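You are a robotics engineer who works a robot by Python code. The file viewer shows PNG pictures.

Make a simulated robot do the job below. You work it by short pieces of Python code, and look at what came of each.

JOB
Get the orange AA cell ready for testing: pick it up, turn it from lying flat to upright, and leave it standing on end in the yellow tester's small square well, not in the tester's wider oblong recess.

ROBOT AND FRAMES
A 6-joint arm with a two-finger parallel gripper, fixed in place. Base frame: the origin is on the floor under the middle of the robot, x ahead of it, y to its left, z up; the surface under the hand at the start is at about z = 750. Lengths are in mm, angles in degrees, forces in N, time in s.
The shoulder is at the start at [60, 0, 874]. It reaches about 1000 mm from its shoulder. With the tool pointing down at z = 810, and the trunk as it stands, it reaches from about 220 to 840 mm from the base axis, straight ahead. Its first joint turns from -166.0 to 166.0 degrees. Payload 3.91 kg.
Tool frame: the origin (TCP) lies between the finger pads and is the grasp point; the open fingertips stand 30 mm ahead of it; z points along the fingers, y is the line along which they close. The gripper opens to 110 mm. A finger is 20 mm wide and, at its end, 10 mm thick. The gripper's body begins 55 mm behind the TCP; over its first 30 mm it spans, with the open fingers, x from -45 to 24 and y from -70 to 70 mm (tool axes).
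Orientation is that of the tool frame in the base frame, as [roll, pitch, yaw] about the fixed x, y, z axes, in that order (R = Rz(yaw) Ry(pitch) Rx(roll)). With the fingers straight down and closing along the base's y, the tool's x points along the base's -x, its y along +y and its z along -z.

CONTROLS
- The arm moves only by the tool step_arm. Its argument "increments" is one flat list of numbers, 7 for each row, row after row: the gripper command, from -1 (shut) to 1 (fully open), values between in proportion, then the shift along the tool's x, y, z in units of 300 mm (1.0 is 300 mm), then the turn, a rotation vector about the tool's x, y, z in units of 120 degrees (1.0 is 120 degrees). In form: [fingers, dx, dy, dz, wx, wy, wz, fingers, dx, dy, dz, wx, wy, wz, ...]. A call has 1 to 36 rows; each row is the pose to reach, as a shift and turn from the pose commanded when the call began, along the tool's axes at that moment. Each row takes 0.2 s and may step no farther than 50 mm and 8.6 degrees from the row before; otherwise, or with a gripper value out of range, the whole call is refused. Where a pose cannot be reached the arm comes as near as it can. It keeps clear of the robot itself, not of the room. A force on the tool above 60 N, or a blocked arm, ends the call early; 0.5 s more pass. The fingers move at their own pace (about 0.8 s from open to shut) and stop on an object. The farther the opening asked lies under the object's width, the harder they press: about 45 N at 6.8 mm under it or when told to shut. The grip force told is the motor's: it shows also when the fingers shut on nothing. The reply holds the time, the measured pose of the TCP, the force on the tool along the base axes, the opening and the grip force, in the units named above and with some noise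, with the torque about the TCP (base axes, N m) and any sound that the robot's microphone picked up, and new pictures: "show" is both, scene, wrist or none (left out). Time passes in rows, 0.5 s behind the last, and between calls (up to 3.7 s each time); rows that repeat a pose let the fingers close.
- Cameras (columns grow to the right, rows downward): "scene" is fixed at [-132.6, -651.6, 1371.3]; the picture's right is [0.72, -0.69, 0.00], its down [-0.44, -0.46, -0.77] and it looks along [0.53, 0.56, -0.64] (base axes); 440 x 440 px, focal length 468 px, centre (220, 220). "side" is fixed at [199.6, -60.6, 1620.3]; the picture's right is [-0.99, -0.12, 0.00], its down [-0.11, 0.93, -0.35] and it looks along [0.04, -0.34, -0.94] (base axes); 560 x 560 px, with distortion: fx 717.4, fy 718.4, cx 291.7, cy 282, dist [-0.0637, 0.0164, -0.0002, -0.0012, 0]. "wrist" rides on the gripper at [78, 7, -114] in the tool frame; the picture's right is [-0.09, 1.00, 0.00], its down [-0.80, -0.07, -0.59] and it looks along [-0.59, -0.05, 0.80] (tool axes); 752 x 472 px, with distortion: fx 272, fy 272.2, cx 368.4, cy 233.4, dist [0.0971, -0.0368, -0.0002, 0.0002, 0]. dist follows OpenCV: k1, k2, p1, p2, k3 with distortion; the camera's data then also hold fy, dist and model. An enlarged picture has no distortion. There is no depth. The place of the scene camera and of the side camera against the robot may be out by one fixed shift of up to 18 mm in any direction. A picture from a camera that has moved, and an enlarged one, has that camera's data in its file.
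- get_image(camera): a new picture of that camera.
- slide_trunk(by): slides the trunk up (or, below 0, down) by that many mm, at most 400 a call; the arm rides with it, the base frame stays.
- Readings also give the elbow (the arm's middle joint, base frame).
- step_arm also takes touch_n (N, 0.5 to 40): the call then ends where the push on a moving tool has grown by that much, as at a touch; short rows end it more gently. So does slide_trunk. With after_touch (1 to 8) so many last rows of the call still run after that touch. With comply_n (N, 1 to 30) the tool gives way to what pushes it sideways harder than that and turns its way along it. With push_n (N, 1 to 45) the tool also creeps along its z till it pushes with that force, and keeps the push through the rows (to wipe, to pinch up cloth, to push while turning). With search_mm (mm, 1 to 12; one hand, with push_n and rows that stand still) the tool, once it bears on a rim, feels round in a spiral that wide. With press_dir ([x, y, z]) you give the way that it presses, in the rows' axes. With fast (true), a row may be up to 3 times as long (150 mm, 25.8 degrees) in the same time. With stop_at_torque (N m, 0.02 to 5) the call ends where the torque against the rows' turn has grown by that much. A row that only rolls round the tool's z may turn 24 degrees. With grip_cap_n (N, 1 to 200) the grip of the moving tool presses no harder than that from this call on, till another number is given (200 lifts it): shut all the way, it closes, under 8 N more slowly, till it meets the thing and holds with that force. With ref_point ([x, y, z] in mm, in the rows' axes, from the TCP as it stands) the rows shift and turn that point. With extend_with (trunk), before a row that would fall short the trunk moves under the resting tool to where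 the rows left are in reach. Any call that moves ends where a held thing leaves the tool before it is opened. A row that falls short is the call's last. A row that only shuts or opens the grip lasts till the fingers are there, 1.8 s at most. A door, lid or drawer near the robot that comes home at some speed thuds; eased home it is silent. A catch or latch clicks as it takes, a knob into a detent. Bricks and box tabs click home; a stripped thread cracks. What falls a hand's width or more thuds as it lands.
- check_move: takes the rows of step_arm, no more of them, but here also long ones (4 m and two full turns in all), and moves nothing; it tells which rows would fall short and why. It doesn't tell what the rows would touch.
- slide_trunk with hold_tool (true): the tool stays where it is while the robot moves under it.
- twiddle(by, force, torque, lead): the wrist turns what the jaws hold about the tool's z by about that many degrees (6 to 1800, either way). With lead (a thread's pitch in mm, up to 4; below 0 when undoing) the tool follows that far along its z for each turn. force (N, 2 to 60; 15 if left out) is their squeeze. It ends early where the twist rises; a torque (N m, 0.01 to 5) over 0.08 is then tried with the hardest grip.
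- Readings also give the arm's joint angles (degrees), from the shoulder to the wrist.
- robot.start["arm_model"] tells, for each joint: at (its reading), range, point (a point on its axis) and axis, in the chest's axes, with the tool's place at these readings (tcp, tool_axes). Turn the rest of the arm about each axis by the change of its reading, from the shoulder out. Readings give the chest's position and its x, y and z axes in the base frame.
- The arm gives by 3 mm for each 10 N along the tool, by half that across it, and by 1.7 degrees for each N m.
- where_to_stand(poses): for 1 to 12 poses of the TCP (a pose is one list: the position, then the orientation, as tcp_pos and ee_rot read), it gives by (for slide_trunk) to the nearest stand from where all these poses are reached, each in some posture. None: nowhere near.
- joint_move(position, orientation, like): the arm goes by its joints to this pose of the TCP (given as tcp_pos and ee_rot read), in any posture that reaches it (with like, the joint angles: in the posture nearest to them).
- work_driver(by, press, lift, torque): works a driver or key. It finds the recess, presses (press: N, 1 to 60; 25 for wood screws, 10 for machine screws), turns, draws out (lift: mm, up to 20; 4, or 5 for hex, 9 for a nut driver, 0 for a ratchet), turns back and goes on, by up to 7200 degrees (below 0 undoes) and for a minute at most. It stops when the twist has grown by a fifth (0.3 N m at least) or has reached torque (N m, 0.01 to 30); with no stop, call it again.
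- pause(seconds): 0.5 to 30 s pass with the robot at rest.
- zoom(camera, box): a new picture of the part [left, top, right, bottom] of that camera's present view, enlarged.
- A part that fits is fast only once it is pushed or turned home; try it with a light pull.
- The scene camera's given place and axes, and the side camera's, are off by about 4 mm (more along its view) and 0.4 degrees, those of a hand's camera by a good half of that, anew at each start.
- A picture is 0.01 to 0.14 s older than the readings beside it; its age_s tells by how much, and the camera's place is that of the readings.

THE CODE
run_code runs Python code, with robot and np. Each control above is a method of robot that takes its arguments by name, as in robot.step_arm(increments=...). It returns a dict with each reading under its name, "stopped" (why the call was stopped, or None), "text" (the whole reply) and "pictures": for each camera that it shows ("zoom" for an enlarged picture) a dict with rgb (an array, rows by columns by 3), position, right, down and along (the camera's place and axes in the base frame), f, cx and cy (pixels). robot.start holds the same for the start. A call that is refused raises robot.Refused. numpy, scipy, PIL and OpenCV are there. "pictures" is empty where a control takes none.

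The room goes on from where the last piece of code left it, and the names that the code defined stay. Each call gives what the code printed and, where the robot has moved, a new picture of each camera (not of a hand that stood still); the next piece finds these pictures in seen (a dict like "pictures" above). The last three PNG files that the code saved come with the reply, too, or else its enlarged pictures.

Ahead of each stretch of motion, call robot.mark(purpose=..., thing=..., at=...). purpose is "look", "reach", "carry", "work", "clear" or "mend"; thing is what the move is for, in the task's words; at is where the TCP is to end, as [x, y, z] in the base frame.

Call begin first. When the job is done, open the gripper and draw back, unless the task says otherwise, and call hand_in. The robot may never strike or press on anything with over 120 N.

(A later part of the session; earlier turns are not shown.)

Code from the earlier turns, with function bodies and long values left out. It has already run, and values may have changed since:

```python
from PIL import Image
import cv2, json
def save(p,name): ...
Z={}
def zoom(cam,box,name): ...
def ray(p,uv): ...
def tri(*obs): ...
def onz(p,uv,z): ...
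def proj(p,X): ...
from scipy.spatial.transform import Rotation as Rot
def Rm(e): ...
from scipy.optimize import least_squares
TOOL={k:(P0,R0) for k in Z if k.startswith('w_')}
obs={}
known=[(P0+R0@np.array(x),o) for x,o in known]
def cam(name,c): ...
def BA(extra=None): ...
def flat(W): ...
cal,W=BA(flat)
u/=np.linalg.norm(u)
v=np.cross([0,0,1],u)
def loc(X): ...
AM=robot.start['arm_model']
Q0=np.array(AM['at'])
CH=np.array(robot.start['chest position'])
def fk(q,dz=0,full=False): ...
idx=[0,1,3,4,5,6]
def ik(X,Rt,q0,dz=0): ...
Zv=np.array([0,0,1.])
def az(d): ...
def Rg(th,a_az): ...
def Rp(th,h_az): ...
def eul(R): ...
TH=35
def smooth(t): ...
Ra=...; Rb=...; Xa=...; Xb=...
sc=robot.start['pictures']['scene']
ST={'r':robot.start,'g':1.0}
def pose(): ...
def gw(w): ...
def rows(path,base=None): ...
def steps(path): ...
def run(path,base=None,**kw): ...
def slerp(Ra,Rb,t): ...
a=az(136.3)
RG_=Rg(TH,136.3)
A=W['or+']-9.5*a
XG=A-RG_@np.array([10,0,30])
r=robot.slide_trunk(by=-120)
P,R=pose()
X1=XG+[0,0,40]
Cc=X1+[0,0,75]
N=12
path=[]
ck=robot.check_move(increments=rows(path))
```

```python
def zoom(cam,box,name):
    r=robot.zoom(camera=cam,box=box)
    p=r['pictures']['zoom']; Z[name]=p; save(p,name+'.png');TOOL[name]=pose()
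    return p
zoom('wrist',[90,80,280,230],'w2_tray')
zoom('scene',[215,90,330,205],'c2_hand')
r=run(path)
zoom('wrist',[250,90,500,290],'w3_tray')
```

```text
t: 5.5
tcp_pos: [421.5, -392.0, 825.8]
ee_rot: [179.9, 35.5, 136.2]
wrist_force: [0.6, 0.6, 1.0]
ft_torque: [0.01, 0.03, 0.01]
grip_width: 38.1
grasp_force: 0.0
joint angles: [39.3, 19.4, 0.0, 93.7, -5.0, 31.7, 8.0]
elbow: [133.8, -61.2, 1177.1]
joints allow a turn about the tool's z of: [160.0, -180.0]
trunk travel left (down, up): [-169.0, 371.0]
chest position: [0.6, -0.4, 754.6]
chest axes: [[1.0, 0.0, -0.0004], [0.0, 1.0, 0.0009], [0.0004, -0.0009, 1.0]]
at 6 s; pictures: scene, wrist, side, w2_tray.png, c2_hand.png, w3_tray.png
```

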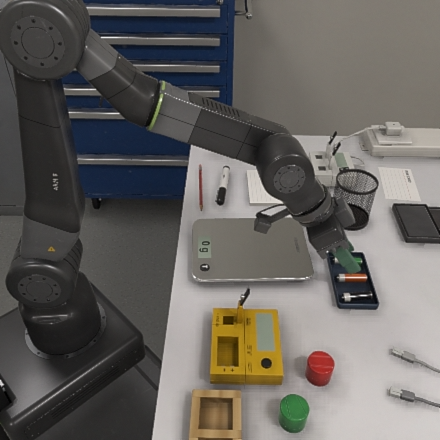

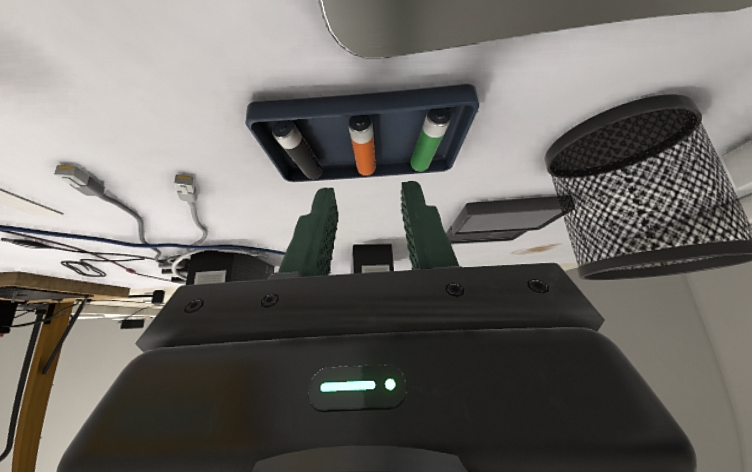

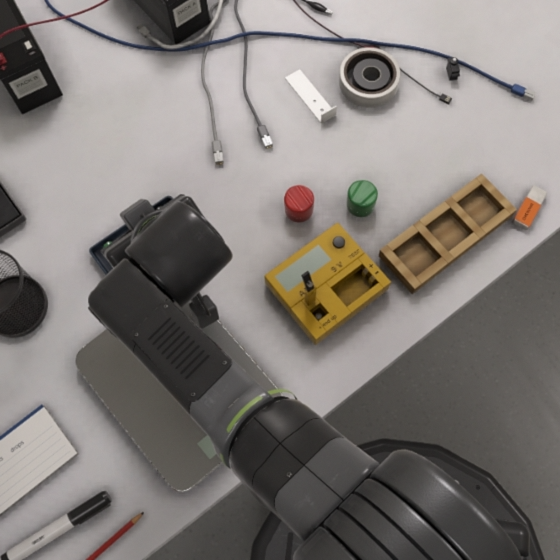

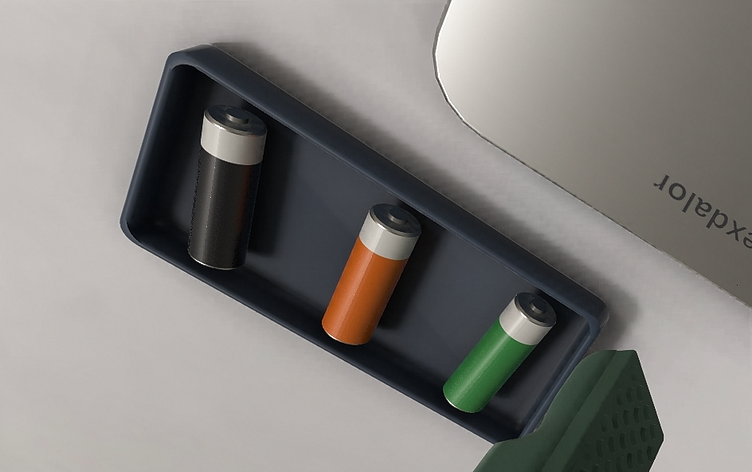

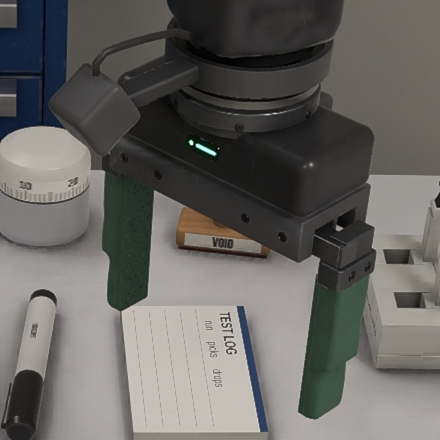

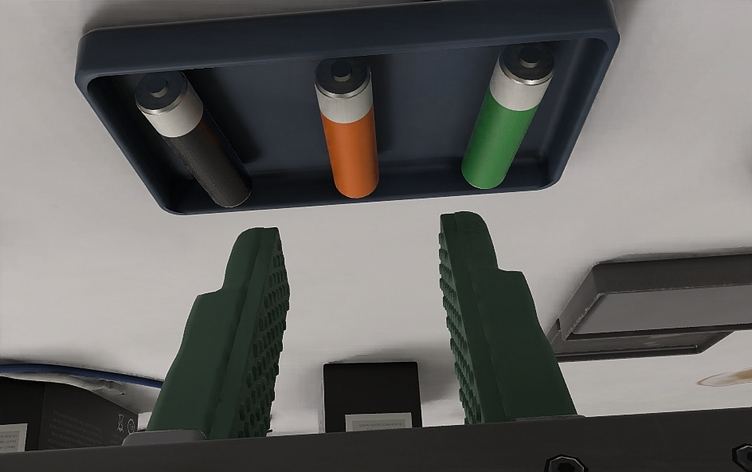

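```python
zoom('scene',[305,225,380,300],'c3_hand')
obs['or+'].update(w2_tray=(399,214),w3_tray=(342,69))
obs['bk+'].update(w2_tray=(238,115),w3_tray=(155,84))
obs['gr+'].update(w2_tray=(539,303),w3_tray=(530,55))
P2,R2=TOOL['c2_hand'];P3,R3=TOOL['w3_tray']
known+=[(P2+R2@np.array([9.3,-55,29.5]),dict(c2_hand=(299,411))),
(P2+R2@np.array([9.3,55,29.5]),dict(c2_hand=(121,310))),
(P2+R2@np.array([-9.3,55,29.5]),dict(c2_hand=(147,296))),
(P3+R3@np.array([9.3,-19,29.5]),dict(w3_tray=(277,227))),
(P3+R3@np.array([9.3,19,29.5]),dict(w3_tray=(441,214)))]
cal,W=BA(flat)
C={n:cam(n,cal) for n in Z}
for n,uv in obs['or+'].items():print(n,proj(C[n],W['or+'])-uv)
for X,o in known:
    for n,uv in o.items():print(n,proj(C[n],X)-uv)
for x in(10,-10):print(proj(C['c3_hand'],P3+R3@np.array([x,-29,30])),proj(C['c3_hand'],P3+R3@np.array([x,-19,30])))
```

```text
cost 44.952732292630756 94
[[ 0.76 -6.61  1.55]
 [-0.85 -1.92  2.3 ]
 [-0.27 -0.15 -0.2 ]
 [ 0.93  1.17 -2.12]
 [ 0.19 -0.03  0.17]
 [ 2.59  0.81 -0.15]
 [ 0.2   0.09  0.29]]
or+ [ 420.3  -393.39  759.71] [0.59 0.72 0.79]
bk+ [ 387.94 -426.3   759.71] [0.5  0.84 0.78]
gr+ [ 452.93 -361.27  759.74] [0.71 0.6  0.8 ]
trayA [ 417.09 -478.54  762.24] [1.04 1.22 1.68]
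trayB [ 369.48 -430.72  763.2 ] [0.88 1.1  1.67]
trayC [ 458.9  -342.16  762.7 ] [1.55 1.12 2.24]
trayD [ 506.29 -389.44  762.46] [1.82 1.19 2.25]
well_a [ 213.25 -336.08  779.62] [0.79 0.87 1.17]
well_b [ 200.99 -347.92  779.66] [0.81 0.9  1.17]
well_c [ 189.11 -335.72  779.58] [0.83 0.91 1.18]
well_d [ 201.35 -323.91  779.56] [0.82 0.88 1.17]
c1 [ 201.4  -301.14  779.61] [0.87 0.9  1.18]
c2 [ 116.39 -384.99  779.49] [1.01 1.11 1.2 ]
c3 [ 190.11 -458.71  779.3 ] [0.88 1.13 1.48]
c4 [ 274.52 -374.95  778.82] [0.75 0.89 1.38]
ob1 [ 190.49 -368.81  779.59] [0.86 0.98 1.18]
ob2 [ 153.98 -405.2   779.59] [0.92 1.08 1.19]
ob3 [ 131.51 -382.36  779.5 ] [0.97 1.08 1.19]
ob4 [ 168.18 -346.27  779.54] [0.91 0.99 1.19]
levtip [ 222.   -356.9   850.48] [0.83 0.9  1.15]
button [ 186.14 -429.68  783.77] [0.88 1.08 1.47]
Tbtn [ 259.57 -216.63  770.18] [1.05 0.99 1.95]
H [ 440.02 -280.65  766.11] [0.89 0.74 1.28]
r [ 414.26 -307.46  766.01] [0.82 0.77 1.27]
pencil [377.78 -77.35 752.54] [1.02 1.45 2.76]
pad1 [ 464.95 -135.97  759.95] [1.59 1.31 2.92]
pad2 [ 523.4  -185.59  756.59] [2.   1.18 2.93]
lcd1 [ 285.23 -205.95  766.19] [0.99 0.96 1.28]
lcd2 [ 326.51 -161.29  766.14] [0.73 0.81 1.28]
s_tray [-0.44  0.42]
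c_tray [ 0.22 -0.28]
w_tray [1.4 0.3]
w2_tray [-3.8   0.21]
w3_tray [ 1.02 -1.64]
c_hand [-1.13 -1.43]
w_fl [4.15 3.48]
w_fl [3.89 1.56]
c_hand [ 1.45 -0.37]
w_fr [-7.05  1.86]
c_hand [0.46 0.05]
w_fr [-4.61  1.66]
c2_hand [-2.99 -0.81]
c2_hand [-0.09  1.25]
c2_hand [-0.21  0.75]
w3_tray [ 6.41 -2.  ]
w3_tray [-0.7 -2. ]
[262.55 294.66] [255.18 269.53]
[326.8  266.74] [318.74 241.64]
at 6 s; pictures: c3_hand.png
```

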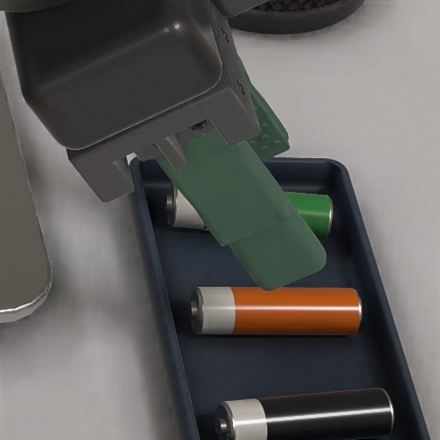

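```python
for n,a_,b_ in[('s_tray',(302,343),(203,222)),('c_tray',(138,223),(299,223)),('w3_tray',(343,76),(357,178))]:
    A_=onz(C[n],a_,759.7);B_=onz(C[n],b_,759.7);d=A_-B_
    print(n,A_,B_,np.linalg.norm(d),np.degrees(np.arctan2(d[1],d[0])))
A=W['or+']-10*a;A[2]=754.0
XG=A-RG_@np.array([10,0,30]);print(XG)
robot.mark(purpose='reach',thing='orange AA cell',at=[float(x) for x in XG])
P,R=pose()
path=[]
for t in(.12,.25,.38,.5,.63,.75,.87,.96,1):
    X=P+(XG-P)*np.array([min(1,2*t),min(1,2*t),t]);path.append((X,slerp(R,RG_,min(1,2*t)),gw(38)))
r=run(path,touch_n=6)
P,R=pose();print('corner',P+R@np.array([10,0,30]),A)
if r['stopped'] is None and np.linalg.norm(P-XG)<1.5:
    r=robot.step_arm(increments=[-1,0,0,0,0,0,0]);ST['r']=r;print(r['text'])
zoom('scene',[305,235,380,310],'c4_hand')
zoom('wrist',[290,130,450,260],'w4_tray')
```

```text
s_tray [ 421.67 -395.24  759.7 ] [ 456.46 -428.35  759.7 ] 48.01927880222993 136.412362645809
c_tray [ 421.23 -394.49  759.7 ] [ 456.82 -428.41  759.7 ] 49.16543397026142 136.37798988655373
w3_tray [ 422.27 -395.74  759.7 ] [ 455.98 -428.72  759.7 ] 47.15858344239074 135.63181830090787
[ 421.01 -394.07  784.31]
t: 7.9
tcp_pos: [420.3, -396.3, 783.7]
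ee_rot: [179.8, 34.8, 136.1]
wrist_force: [-0.9, -0.4, 0.0]
ft_torque: [0.06, 0.01, -0.02]
grip_width: 38.1
grasp_force: 0.0
joint angles: [39.8, 22.9, 0.0, 96.8, -5.3, 25.7, 8.1]
elbow: [152.8, -78.3, 1168.7]
joints allow a turn about the tool's z of: [160.0, -180.0]
trunk travel left (down, up): [-169.0, 371.0]
chest position: [0.7, -0.4, 754.6]
chest axes: [[1.0, 0.0, -0.0005], [0.0, 1.0, 0.001], [0.0005, -0.001, 1.0]]
corner [ 426.79 -402.4   753.36] [ 427.53 -400.3   754.  ]
at 8 s; pictures: scene, wrist, side, c4_hand.png, w4_tray.png
```

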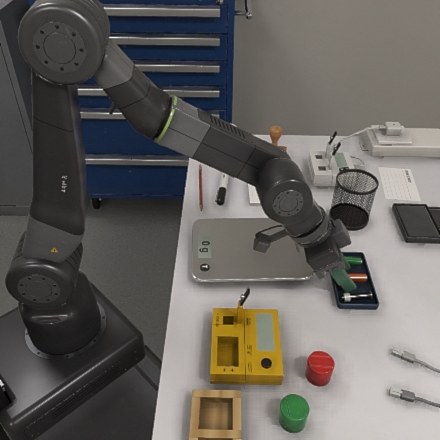

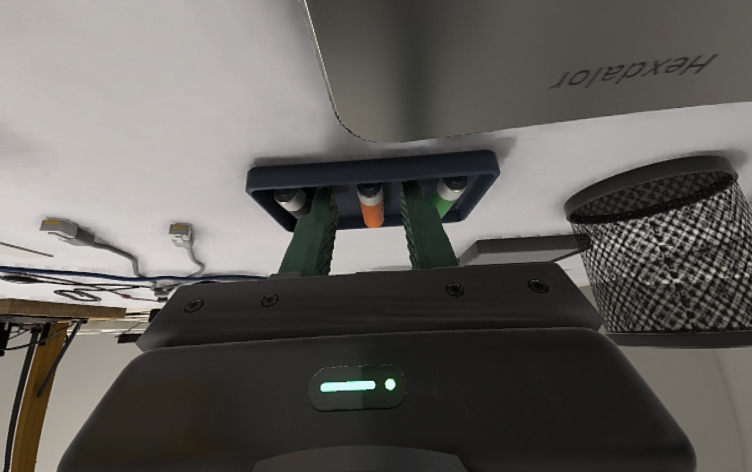

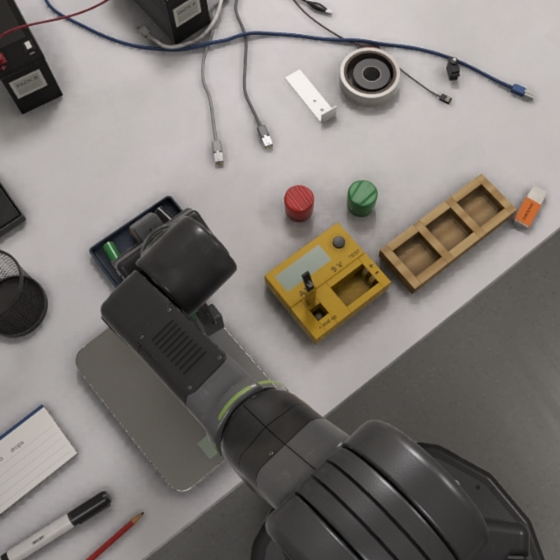

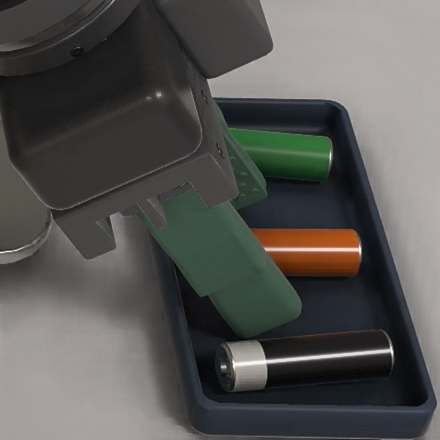

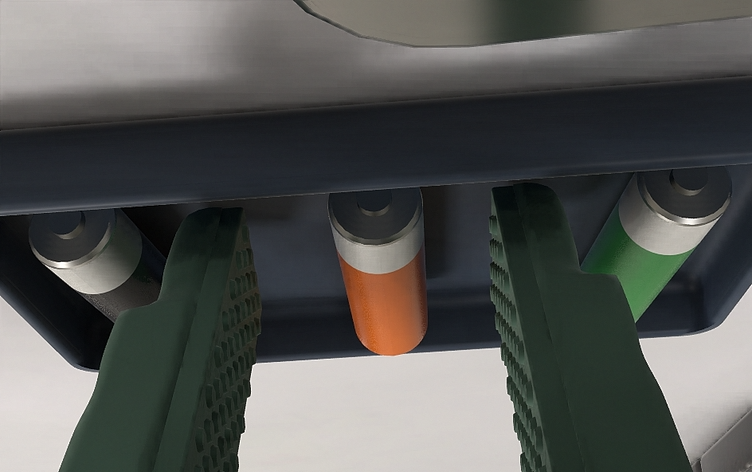

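```python
r=robot.step_arm(increments=[-1,0,0,0,0,0,0]);ST['r']=r;ST['g']=-1;print(r['text'])
PG,RGm=pose()
zoom('scene',[305,235,380,310],'c5_hand')
zoom('wrist',[290,130,450,260],'w5_tray')
```

```text
t: 8.6
tcp_pos: [420.7, -394.7, 785.7]
ee_rot: [179.8, 34.7, 136.1]
wrist_force: [0.3, 0.5, 0.1]
mean force: [0.17, 0.06, 0.12]
ft_torque: [0.02, 0.0, -0.04]
grip_width: 12.3
grasp_force: 44.7
joint angles: [39.7, 22.8, 0.0, 96.8, -5.3, 25.8, 8.2]
elbow: [152.8, -78.3, 1168.7]
joints allow a turn about the tool's z of: [160.0, -180.0]
trunk travel left (down, up): [-169.0, 371.0]
chest position: [0.6, -0.4, 754.6]
chest axes: [[1.0, 0.0, -0.0005], [0.0, 1.0, 0.0009], [0.0005, -0.0009, 1.0]]
at 9 s; pictures: scene, wrist, side, c5_hand.png, w5_tray.png
```

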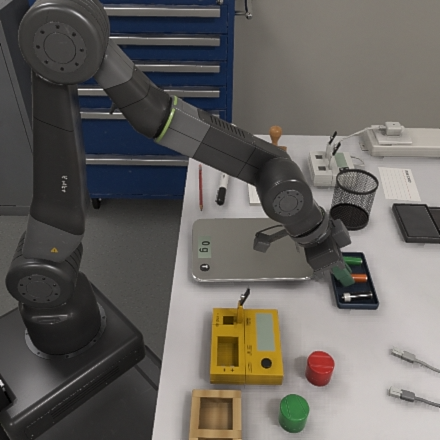

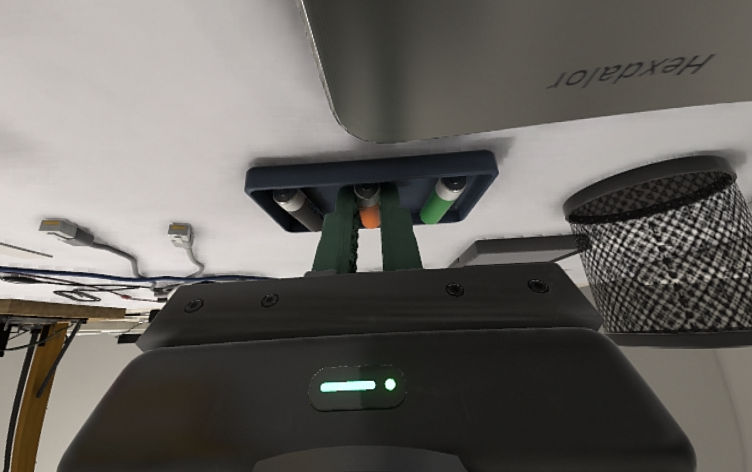

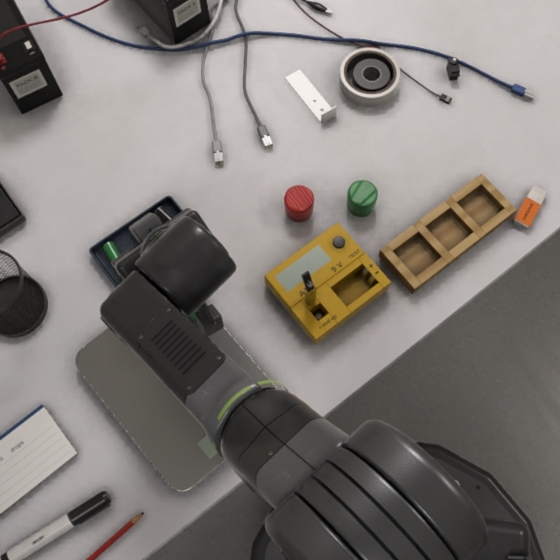

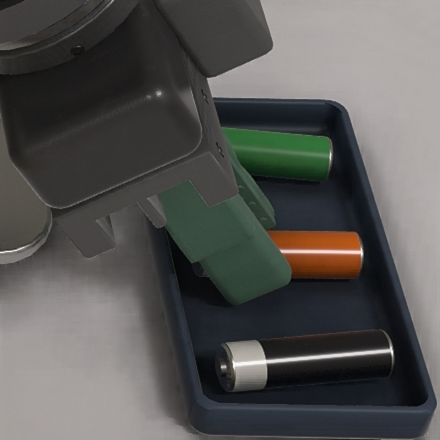

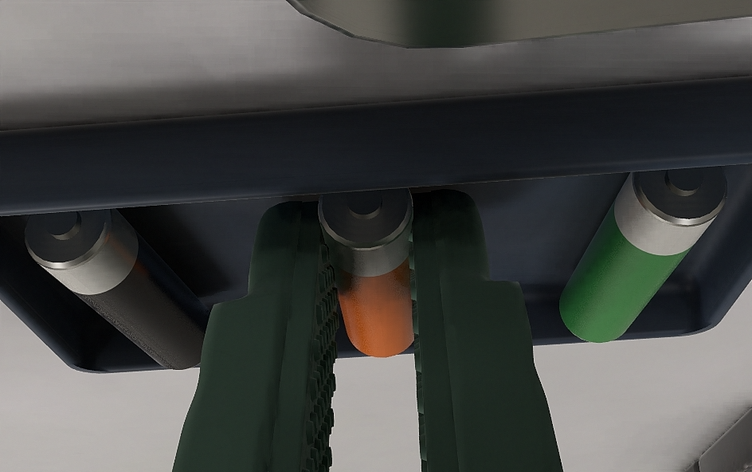

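```python
CMD=(np.array([420.7,-395.0,784.6]),Rm([179.8,34.75,136.1]))
Pc,Rc=CMD
ax_t=Rc.T@az(136.1);ax_t[1]=0;ax_t/=np.linalg.norm(ax_t)
nub_t=Rc.T@(W['or+']-Pc);print('nub in tool',nub_t);nub_t[1]=0
bot_t=nub_t-50.5*ax_t;print(ax_t,bot_t)
wc=np.mean([W['well_'+k] for k in 'abcd'],0);print(wc)
RP=Rp(34.75,135)
XH=np.array([wc[0],wc[1],794.])-RP@bot_t;print('hover',XH,eul(RP))
rv=Rot.from_matrix(Rc.T@RP).as_rotvec()
if rv[2]<0: n=np.linalg.norm(rv);rv=-rv/n*(2*np.pi-n)
def trap(t,f=.18):
    t=np.clip(t,0,1);vm=1/(1-f)
    return vm*t*t/(2*f) if t<f else (1-vm*(1-t)**2/(2*f) if t>1-f else vm*(t-f/2))
from math import comb
def bez(Ps,t):n=len(Ps)-1;return sum(comb(n,i)*t**i*(1-t)**(n-i)*np.array(p) for i,p in enumerate(Ps))
ctrl=[Pc,Pc+[0,0,110],(Pc+XH)/2+[0,0,110]+30*v,XH+[0,0,70]+25*v-22*u,XH]
N=34;path=[]
for i in range(1,N+1):
    X=bez(ctrl,trap(i/N,.12));Q=Rc@Rot.from_rotvec(rv*trap((i-4)/27,.15)).as_matrix();path.append((X,Q,-1))
post=np.array([wc+uu*u+vv*v+[0,0,zz-wc[2]] for vv in(-6,6) for uu,zz in[(14,790),(14,805),(14,820),(22,820),(17,838),(24,838),(27,851),(32,851)]])
q=np.array(ST['r']['joint angles'])
for X,Q,g in path[::2]+[path[-1]]:
    cellp=np.array([X+Q@(bot_t+s*ax_t) for s in range(0,51,5)])
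    fing=np.array([X+Q@np.array([x,y,z]) for x in(-10,10) for y in(-20,-7,7,20) for z in(30,15,0,-20,-55)]+[X+Q@np.array([x,y,z]) for x in(-45,24) for y in(-70,-35,0,35,70) for z in(-55,-85)])
    q,e=ik(X,Q,q,-119)
    print(loc(cellp[0]),'cell',round(np.linalg.norm(cellp[:,None]-post,axis=2).min()-7.2),'hand',round(np.linalg.norm(fing[:,None]-post,axis=2).min()),'low',round(fing[:,2].min()),q.round())
print(steps(path),robot.check_move(increments=rows(path,CMD))['text'])
```

```text
nub in tool [15.34  0.81 19.65]
[ 0.82  0.   -0.57] [-26.16   0.    48.44]
[ 201.18 -335.91  779.6 ]
hover [ 183.58 -318.31  843.1 ] [180.   -55.25 -45.  ]
[244.78 117.31 761.51] cell 206 hand 105 low 756 [40. 23.  0. 96. -5. 26.  8.]
[243.91 117.08 775.28] cell 201 hand 104 low 770 [40. 22.  0. 95. -5. 28.  7.]
[238.68 115.36 798.66] cell 190 hand 102 low 793 [40. 19.  0. 94. -4. 32.  7.]
[228.26 110.02 819.95] cell 177 hand 92 low 813 [41. 17.  0. 93.  0. 35. 11.]
[212.99 101.25 836.87] cell 164 hand 77 low 828 [43. 14.  0. 93.  6. 38. 19.]
[193.4   91.17 849.43] cell 150 hand 65 low 840 [45. 10.  0. 94. 11. 39. 29.]
[170.42  80.51 857.96] cell 136 hand 64 low 850 [48.  7.  0. 95. 17. 40. 39.]
[145.06  69.68 862.78] cell 119 hand 43 low 859 [50.  3.  0. 98. 22. 40. 48.]
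[118.42  59.02 864.23] cell 95 hand 43 low 864 [ 54.  -0.   0. 100.  27.  40.  58.]
[ 91.67  48.84 862.64] cell 67 hand 62 low 865 [ 57.  -4.   0. 103.  31.  39.  68.]
[ 66.03  39.38 858.33] cell 41 hand 55 low 865 [ 61.  -7.   0. 106.  35.  39.  78.]
[ 42.75  30.84 851.57] cell 20 hand 39 low 862 [ 65.  -9.   0. 109.  39.  38.  88.]
[ 23.09  23.34 842.56] cell 11 hand 23 low 858 [ 68. -11.   0. 112.  42.  37.  99.]
[  8.32  17.   831.45] cell 8 hand 23 low 851 [ 71. -12.   0. 114.  44.  35. 111.]
[ -0.25  10.69 818.33] cell 8 hand 22 low 841 [ 73. -12.   0. 116.  46.  33. 118.]
[ -2.02   3.98 803.84] cell 9 hand 15 low 828 [ 76. -10.   0. 117.  51.  33. 116.]
[ -0.34   0.41 795.14] cell 8 hand 12 low 819 [ 77.  -9.   0. 117.  54.  33. 111.]
[  0.   0. 794.] cell 8 hand 12 low 818 [ 77.  -8.   0. 117.  54.  33. 111.]
[np.float64(12.894159716671464), np.float64(7.875478103159844)] would fall short: row 31, 32, 33, 34 (row 31: joint 6 at its end (1 is at the shoulder); short by 2.0 mm and 37.0 degrees; another posture of the arm reaches the last pose; with extend_with the robot looks for a place from which the rows are in reach)
at 9 s; pictures: scene, wrist, side
```

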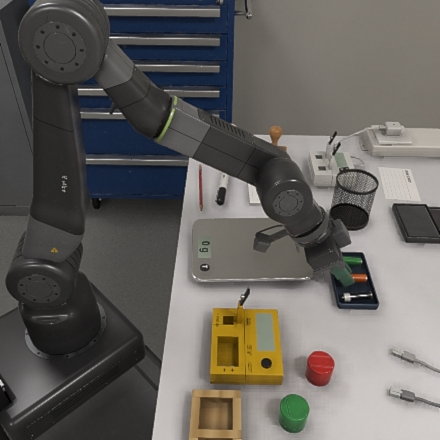

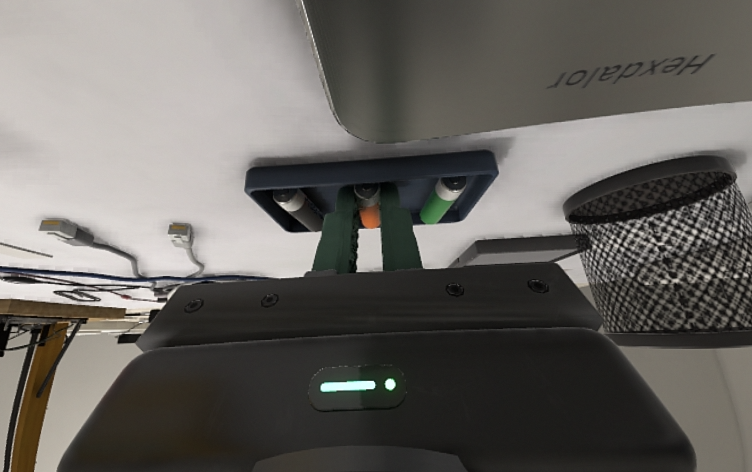

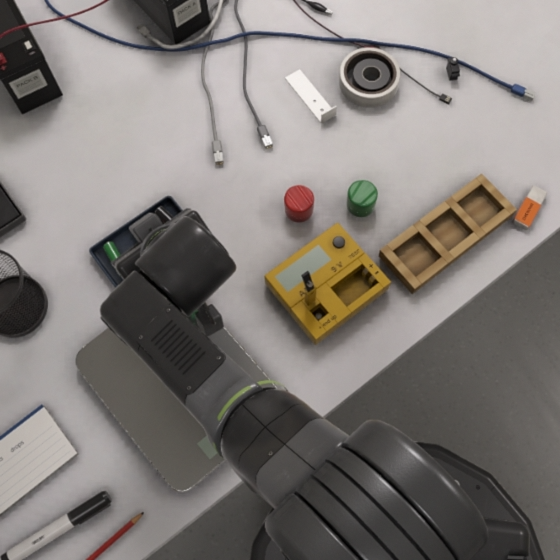

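```python
RP=Rp(34.75,138)
XH=np.array([wc[0],wc[1],794.])-1.0*u-RP@bot_t;print('hover',XH,eul(RP))
rv=Rot.from_matrix(Rc.T@RP).as_rotvec();print(np.degrees(rv),np.degrees(np.linalg.norm(rv)))
ctrl=[Pc,Pc+[0,0,110],(Pc+XH)/2+[0,0,100]+55*v-25*u,XH+[0,0,50]+35*v-45*u,XH]
N=34;path=[]
for i in range(1,N+1):
    X=bez(ctrl,trap(i/N,.12));Q=Rc@Rot.from_rotvec(rv*trap((i-3)/27,.15)).as_matrix();path.append((X,Q,-1))
q=np.array(ST['r']['joint angles'])
for X,Q,g in path[::2]+[path[-1]]:
    cellp=np.array([X+Q@(bot_t+s*ax_t) for s in range(0,51,5)])
    fing=np.array([X+Q@np.array([x,y,z]) for x in(-10,10) for y in(-20,-7,7,20) for z in(30,15,0,-20,-55)]+[X+Q@np.array([x,y,z]) for x in(-45,24) for y in(-70,-35,0,35,70) for z in(-55,-85)])
    q,e=ik(X,Q,q,-119)
    print(loc(cellp[0]),'cell',round(np.linalg.norm(cellp[:,None]-post,axis=2).min()-7.2),'hand',round(np.linalg.norm(fing[:,None]-post,axis=2).min()),'low',round(fing[:,2].min()),q.round())
print(steps(path),robot.check_move(increments=rows(path+[(XH-[0,0,34],RP,-1)],CMD))['text'])
```

```text
hover [ 181.98 -318.54  843.1 ] [180.   -55.25 -42.  ]
[-31.78   1.79 175.76] 178.62094363269014
[244.78 117.31 761.51] cell 206 hand 105 low 756 [40. 23.  0. 96. -5. 26.  8.]
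[243.72 117.27 775.2 ] cell 201 hand 104 low 770 [40. 22.  0. 95. -5. 28.  8.]
[237.36 115.69 798.04] cell 191 hand 98 low 792 [40. 19.  0. 94. -3. 32.  9.]
[224.64 111.03 818.01] cell 178 hand 84 low 810 [41. 16.  0. 93.  2. 35. 16.]
[206.32 104.32 833.04] cell 165 hand 72 low 824 [43. 13.  0. 94.  8. 38. 25.]
[183.54  96.86 843.61] cell 151 hand 68 low 835 [45. 10.  0. 95. 13. 39. 35.]
[157.52  88.75 850.17] cell 136 hand 48 low 845 [47.  6.  0. 97. 18. 39. 45.]
[129.54  80.13 853.19] cell 115 hand 36 low 852 [ 50.   2.   0. 100.  23.  39.  55.]
[100.9   71.16 853.15] cell 88 hand 56 low 855 [ 53.  -2.   0. 103.  28.  39.  64.]
[ 72.96  61.96 850.51] cell 62 hand 70 low 855 [ 56.  -6.   0. 106.  33.  39.  74.]
[ 47.07  52.7  845.72] cell 42 hand 55 low 854 [ 60.  -9.   0. 109.  37.  38.  83.]
[ 24.61  43.53 839.18] cell 30 hand 35 low 852 [ 65. -11.   0. 112.  41.  38.  92.]
[  6.9   34.6  831.25] cell 24 hand 27 low 849 [ 69. -13.   0. 114.  44.  38. 102.]
[ -4.72  25.81 822.21] cell 20 hand 26 low 844 [ 73. -13.   0. 116.  47.  37. 112.]
[ -9.13  15.68 812.02] cell 18 hand 24 low 836 [ 76. -12.   0. 117.  50.  37. 114.]
[ -6.24   5.49 801.13] cell 13 hand 18 low 825 [ 80.  -9.   0. 116.  55.  38. 108.]
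[ -1.72   0.58 794.82] cell 9 hand 13 low 819 [ 81.  -8.   0. 116.  57.  38. 105.]
[ -1.   0. 794.] cell 9 hand 13 low 818 [ 81.  -7.   0. 116.  57.  38. 105.]
[np.float64(13.513750681859415), np.float64(7.783047652840558)] every row is in reach
at 9 s; pictures: scene, wrist, side
```

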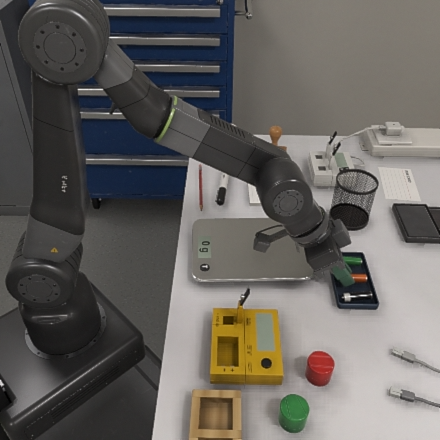

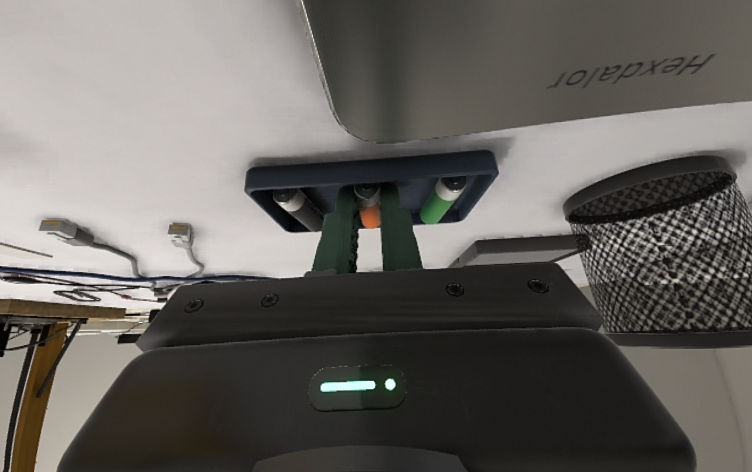

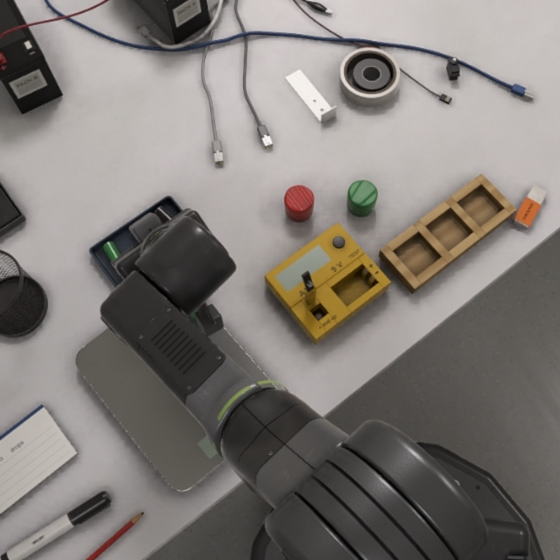

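```python
robot.mark(purpose='carry',thing='orange AA cell to the small square well of the yellow tester',at=[float(x) for x in XH+u-[0,0,32]])
r=run(path,CMD);CMD=(XH,RP)
zoom('scene',[195,270,268,343],'c6')
zoom('wrist',[310,150,430,260],'w6')
zoom('side',[285,262,355,332],'s6')
```

```text
t: 16.3
tcp_pos: [182.1, -318.0, 844.9]
ee_rot: [178.9, -55.4, -40.9]
wrist_force: [-0.2, 0.2, -0.1]
ft_torque: [-0.05, -0.03, 0.03]
grip_width: 12.1
grasp_force: 45.3
joint angles: [80.5, -7.9, 0.0, 116.1, 56.4, 37.8, 105.1]
elbow: [42.0, 106.0, 1173.5]
joints allow a turn about the tool's z of: [60.0, -270.0]
trunk travel left (down, up): [-169.0, 371.0]
chest position: [0.5, -1.0, 754.4]
chest axes: [[1.0, 0.0, 0.0005], [0.0, 1.0, 0.0003], [-0.0005, -0.0003, 1.0]]
at 16 s; pictures: scene, wrist, side, c6.png, w6.png, s6.png
```

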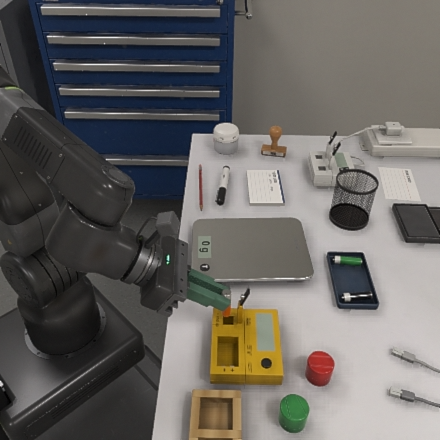

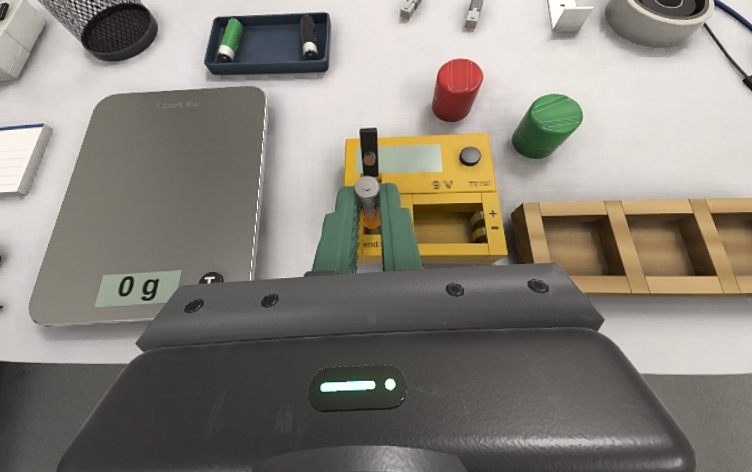

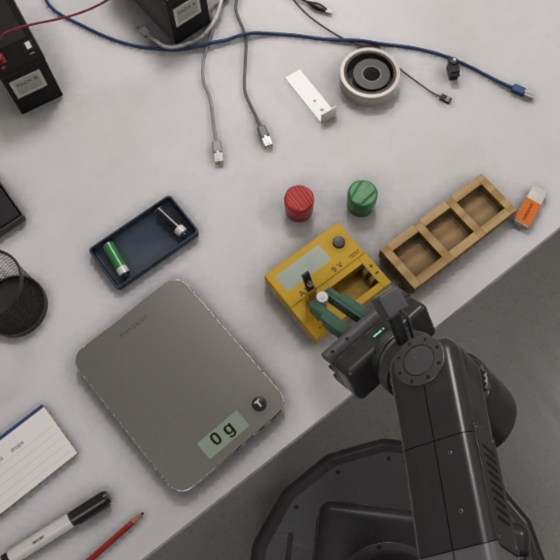

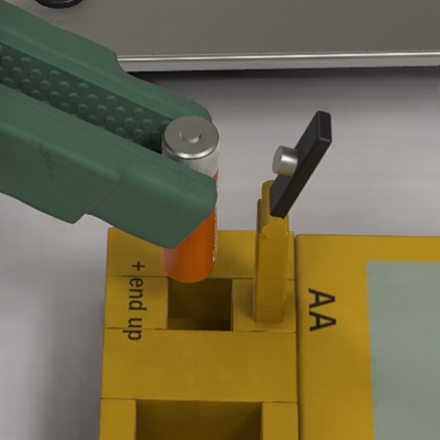

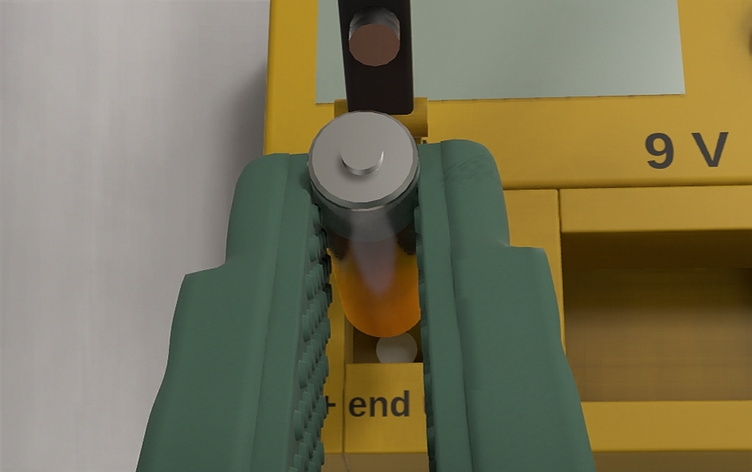

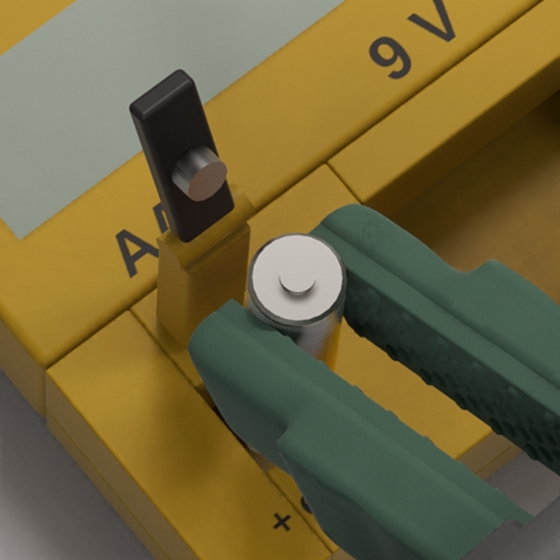

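```python
obs['nub']=dict(c6=(191,129),s6=(296.5,277),w6=(362,152))
obs['stud']=dict(c6=(278,159),s6=(206,181),w6=(374,45))
obs['disc']=dict(s_well=(269,432),w6=(396,350))
obs['well_d'].update(w6=(345,364),c6=(168,277))
obs['well_a'].update(s_well=(197,391),c6=(233,279))
obs['well_b'].update(s_well=(281,327),c6=(232,331))
obs['well_c'].update(s_well=(351,409),c6=(166,329))
obs['ob1'].update(w6=(561,233),c6=(262,402),s_well=(365,212))
obs['ob4'].update(c6=(136,399))
import io,contextlib
with contextlib.redirect_stdout(io.StringIO()) as f: cal,W=BA(flat)
print(f.getvalue()[:230])
C={n:cam(n,cal) for n in Z}
wc=np.mean([W['well_'+k] for k in 'abcd'],0);print(wc)
for k in['nub','stud','disc','well_a','well_b','well_c','well_d','ob1']:
    print(k,loc(W[k]),{n:(proj(C[n],W[k])-uv).round(1).tolist() for n,uv in obs[k].items()})
B,e=tri((C['c6'],(189,262)),(C['w6'],(383,299)));print('bottom',loc(B),e)
P,R=pose();print('by tool',loc(P+R@nub_t),loc(P+R@bot_t))
def overlay(n,top,bot,name):
    im=np.ascontiguousarray(Z[n]['rgb']).astype(np.uint8).copy();im=cv2.resize(im,None,fx=2,fy=2,interpolation=cv2.INTER_CUBIC)
    for c,col in[(top,(255,0,0)),(bot,(0,255,255))]:
        for t in range(0,360,10):
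            p=proj(C[n],c+7.15*az(t))*2;cv2.circle(im,(int(round(p[0])),int(round(p[1]))),1,col,-1)
    Image.fromarray(im).save(name)
overlay('c6',W['nub']-[0,0,1.5],W['nub']-[0,0,50.5],'o1.png');overlay('w6',W['nub']-[0,0,1.5],W['nub']-[0,0,50.5],'o2.png')
```

```text
cost 53.29683471786514 125
[[ 0.84 -6.63 -0.57]
 [-0.62 -1.79  2.57]
 [-0.19 -0.21 -0.2 ]
 [ 0.71  1.04 -2.64]
 [ 0.17 -0.09  0.14]
 [ 2.68  0.78 -0.23]
 [ 0.15  0.07  0.29]]
or+ [ 420.18 -392.99  760.  ] [0.55 0.53 0.63]
bk+ [ 38
[ 201.68 -335.37  779.25]
nub [ -3.08   0.87 846.08] {'c6': [0.4, 0.7], 's6': [0.9, -0.6], 'w6': [-1.2, 0.1]}
stud [ 18.58   0.16 836.76] {'c6': [-0.0, 0.3], 's6': [0.0, 0.9], 'w6': [0.3, -0.8]}
disc [ -0.35   0.29 763.68] {'s_well': [0.2, 0.9], 'w6': [0.5, -1.1]}
well_a [  8.4    8.37 779.27] {'s_test': [0.7, 1.6], 'c_well': [-0.4, 0.9], 's_well': [-1.2, -1.2], 'c6': [-1.1, 0.1]}
well_b [  8.5   -8.37 779.24] {'s_test': [-0.7, 1.9], 'c_well': [0.4, 0.5], 's_well': [0.3, -0.8], 'c6': [-0.3, -0.3]}
well_c [ -8.47  -8.54 779.27] {'s_test': [-0.0, 0.3], 'c_well': [-0.0, 0.2], 's_well': [-0.1, 0.2], 'c6': [0.3, 0.4]}
well_d [ -8.43   8.54 779.21] {'s_test': [0.1, 0.7], 'c_well': [-0.2, -0.2], 'w6': [0.3, -0.4], 'c6': [0.1, 0.0]}
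ob1 [ 15.88 -30.24 779.2 ] {'s_test': [-1.0, 1.4], 'c_test': [-1.4, -0.4], 'w6': [1.1, 2.2], 'c6': [-1.9, -0.2], 's_well': [-2.1, -3.2]}
bottom [ -2.79   0.92 795.24] [0.22 0.22]
by tool [ -1.28  -0.18 846.37] [ -1.11  -0.72 795.87]
at 16 s; pictures: o1.png, o2.png
```

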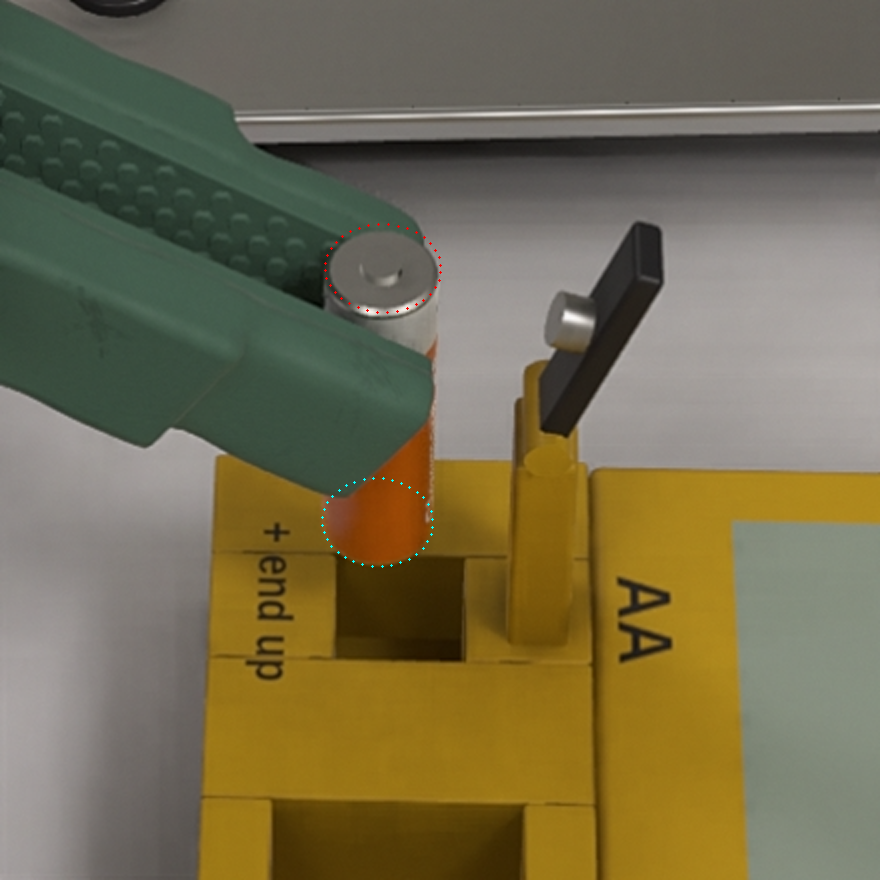

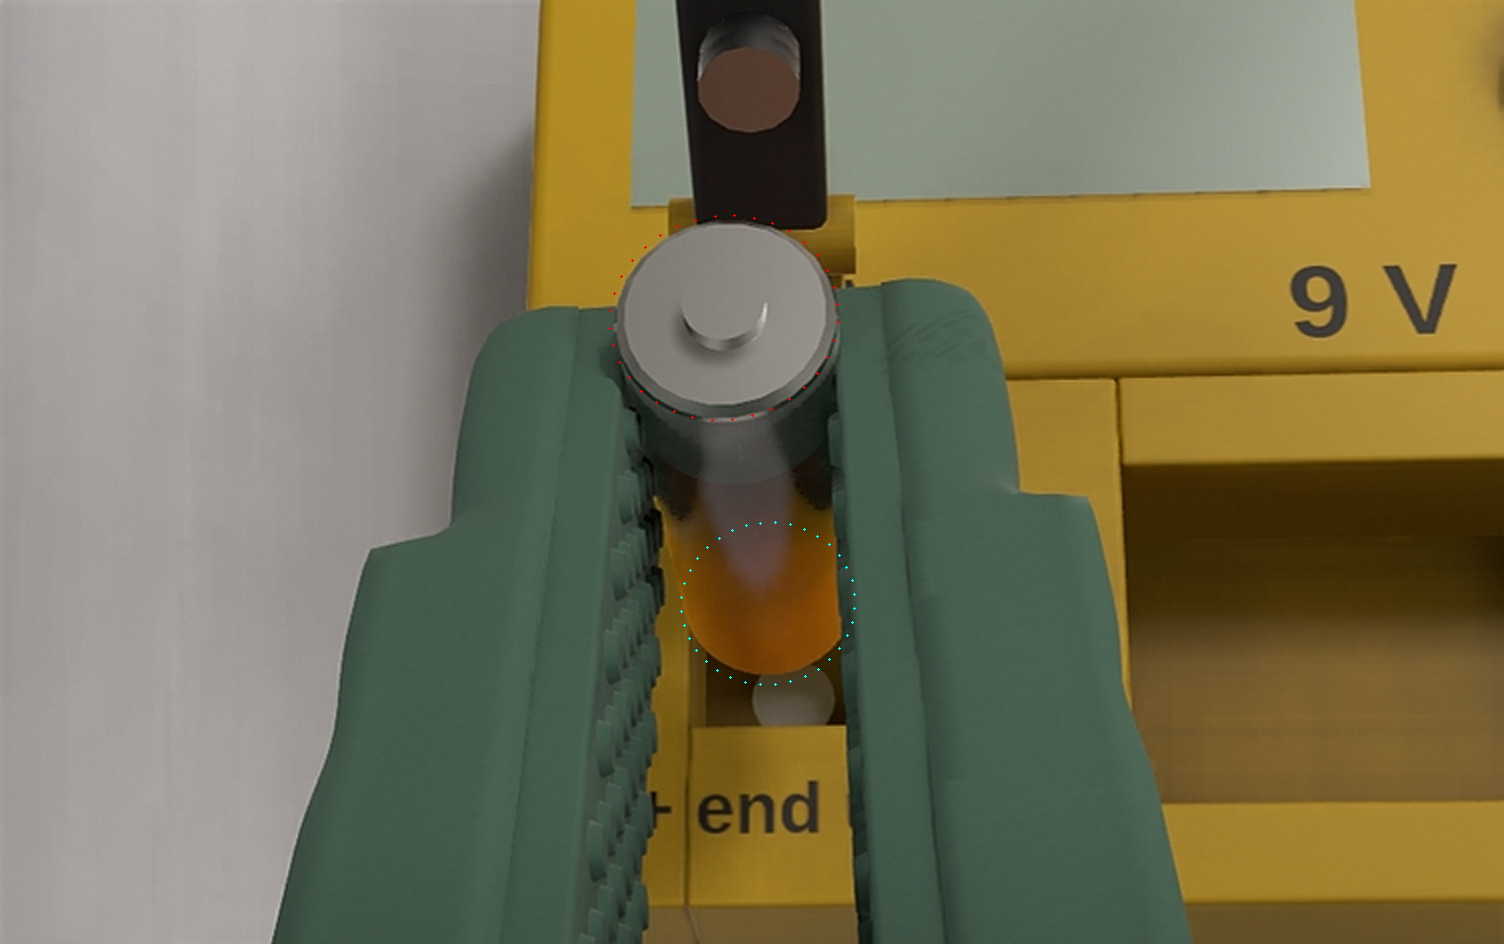

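```python
P,R=CMD
d=2.9*u-0.9*v
path=[(P+d*s-[0,0,z],R,-1) for s,z in[(.35,2.5),(.75,6),(1,10),(1,13)]]
r=run(path,CMD,touch_n=4);CMD=path[-1][:2]
zoom('scene',[195,270,268,343],'c7')
zoom('wrist',[310,150,430,260],'w7')
zoom('side',[285,262,355,332],'s7')
```

```text
t: 17.6
tcp_pos: [181.4, -322.0, 831.5]
ee_rot: [179.0, -55.4, -41.0]
wrist_force: [-0.2, -0.6, -0.2]
ft_torque: [-0.01, -0.02, 0.04]
grip_width: 12.1
grasp_force: 45.1
joint angles: [81.5, -5.6, 0.0, 116.8, 60.0, 37.1, 100.1]
elbow: [47.3, 89.2, 1176.6]
joints allow a turn about the tool's z of: [70.0, -270.0]
trunk travel left (down, up): [-169.0, 371.0]
chest position: [0.5, -1.1, 754.4]
chest axes: [[1.0, 0.0, 0.0004], [0.0, 1.0, 0.0003], [-0.0004, -0.0003, 1.0]]
at 18 s; pictures: scene, wrist, side, c7.png, w7.png, s7.png
```

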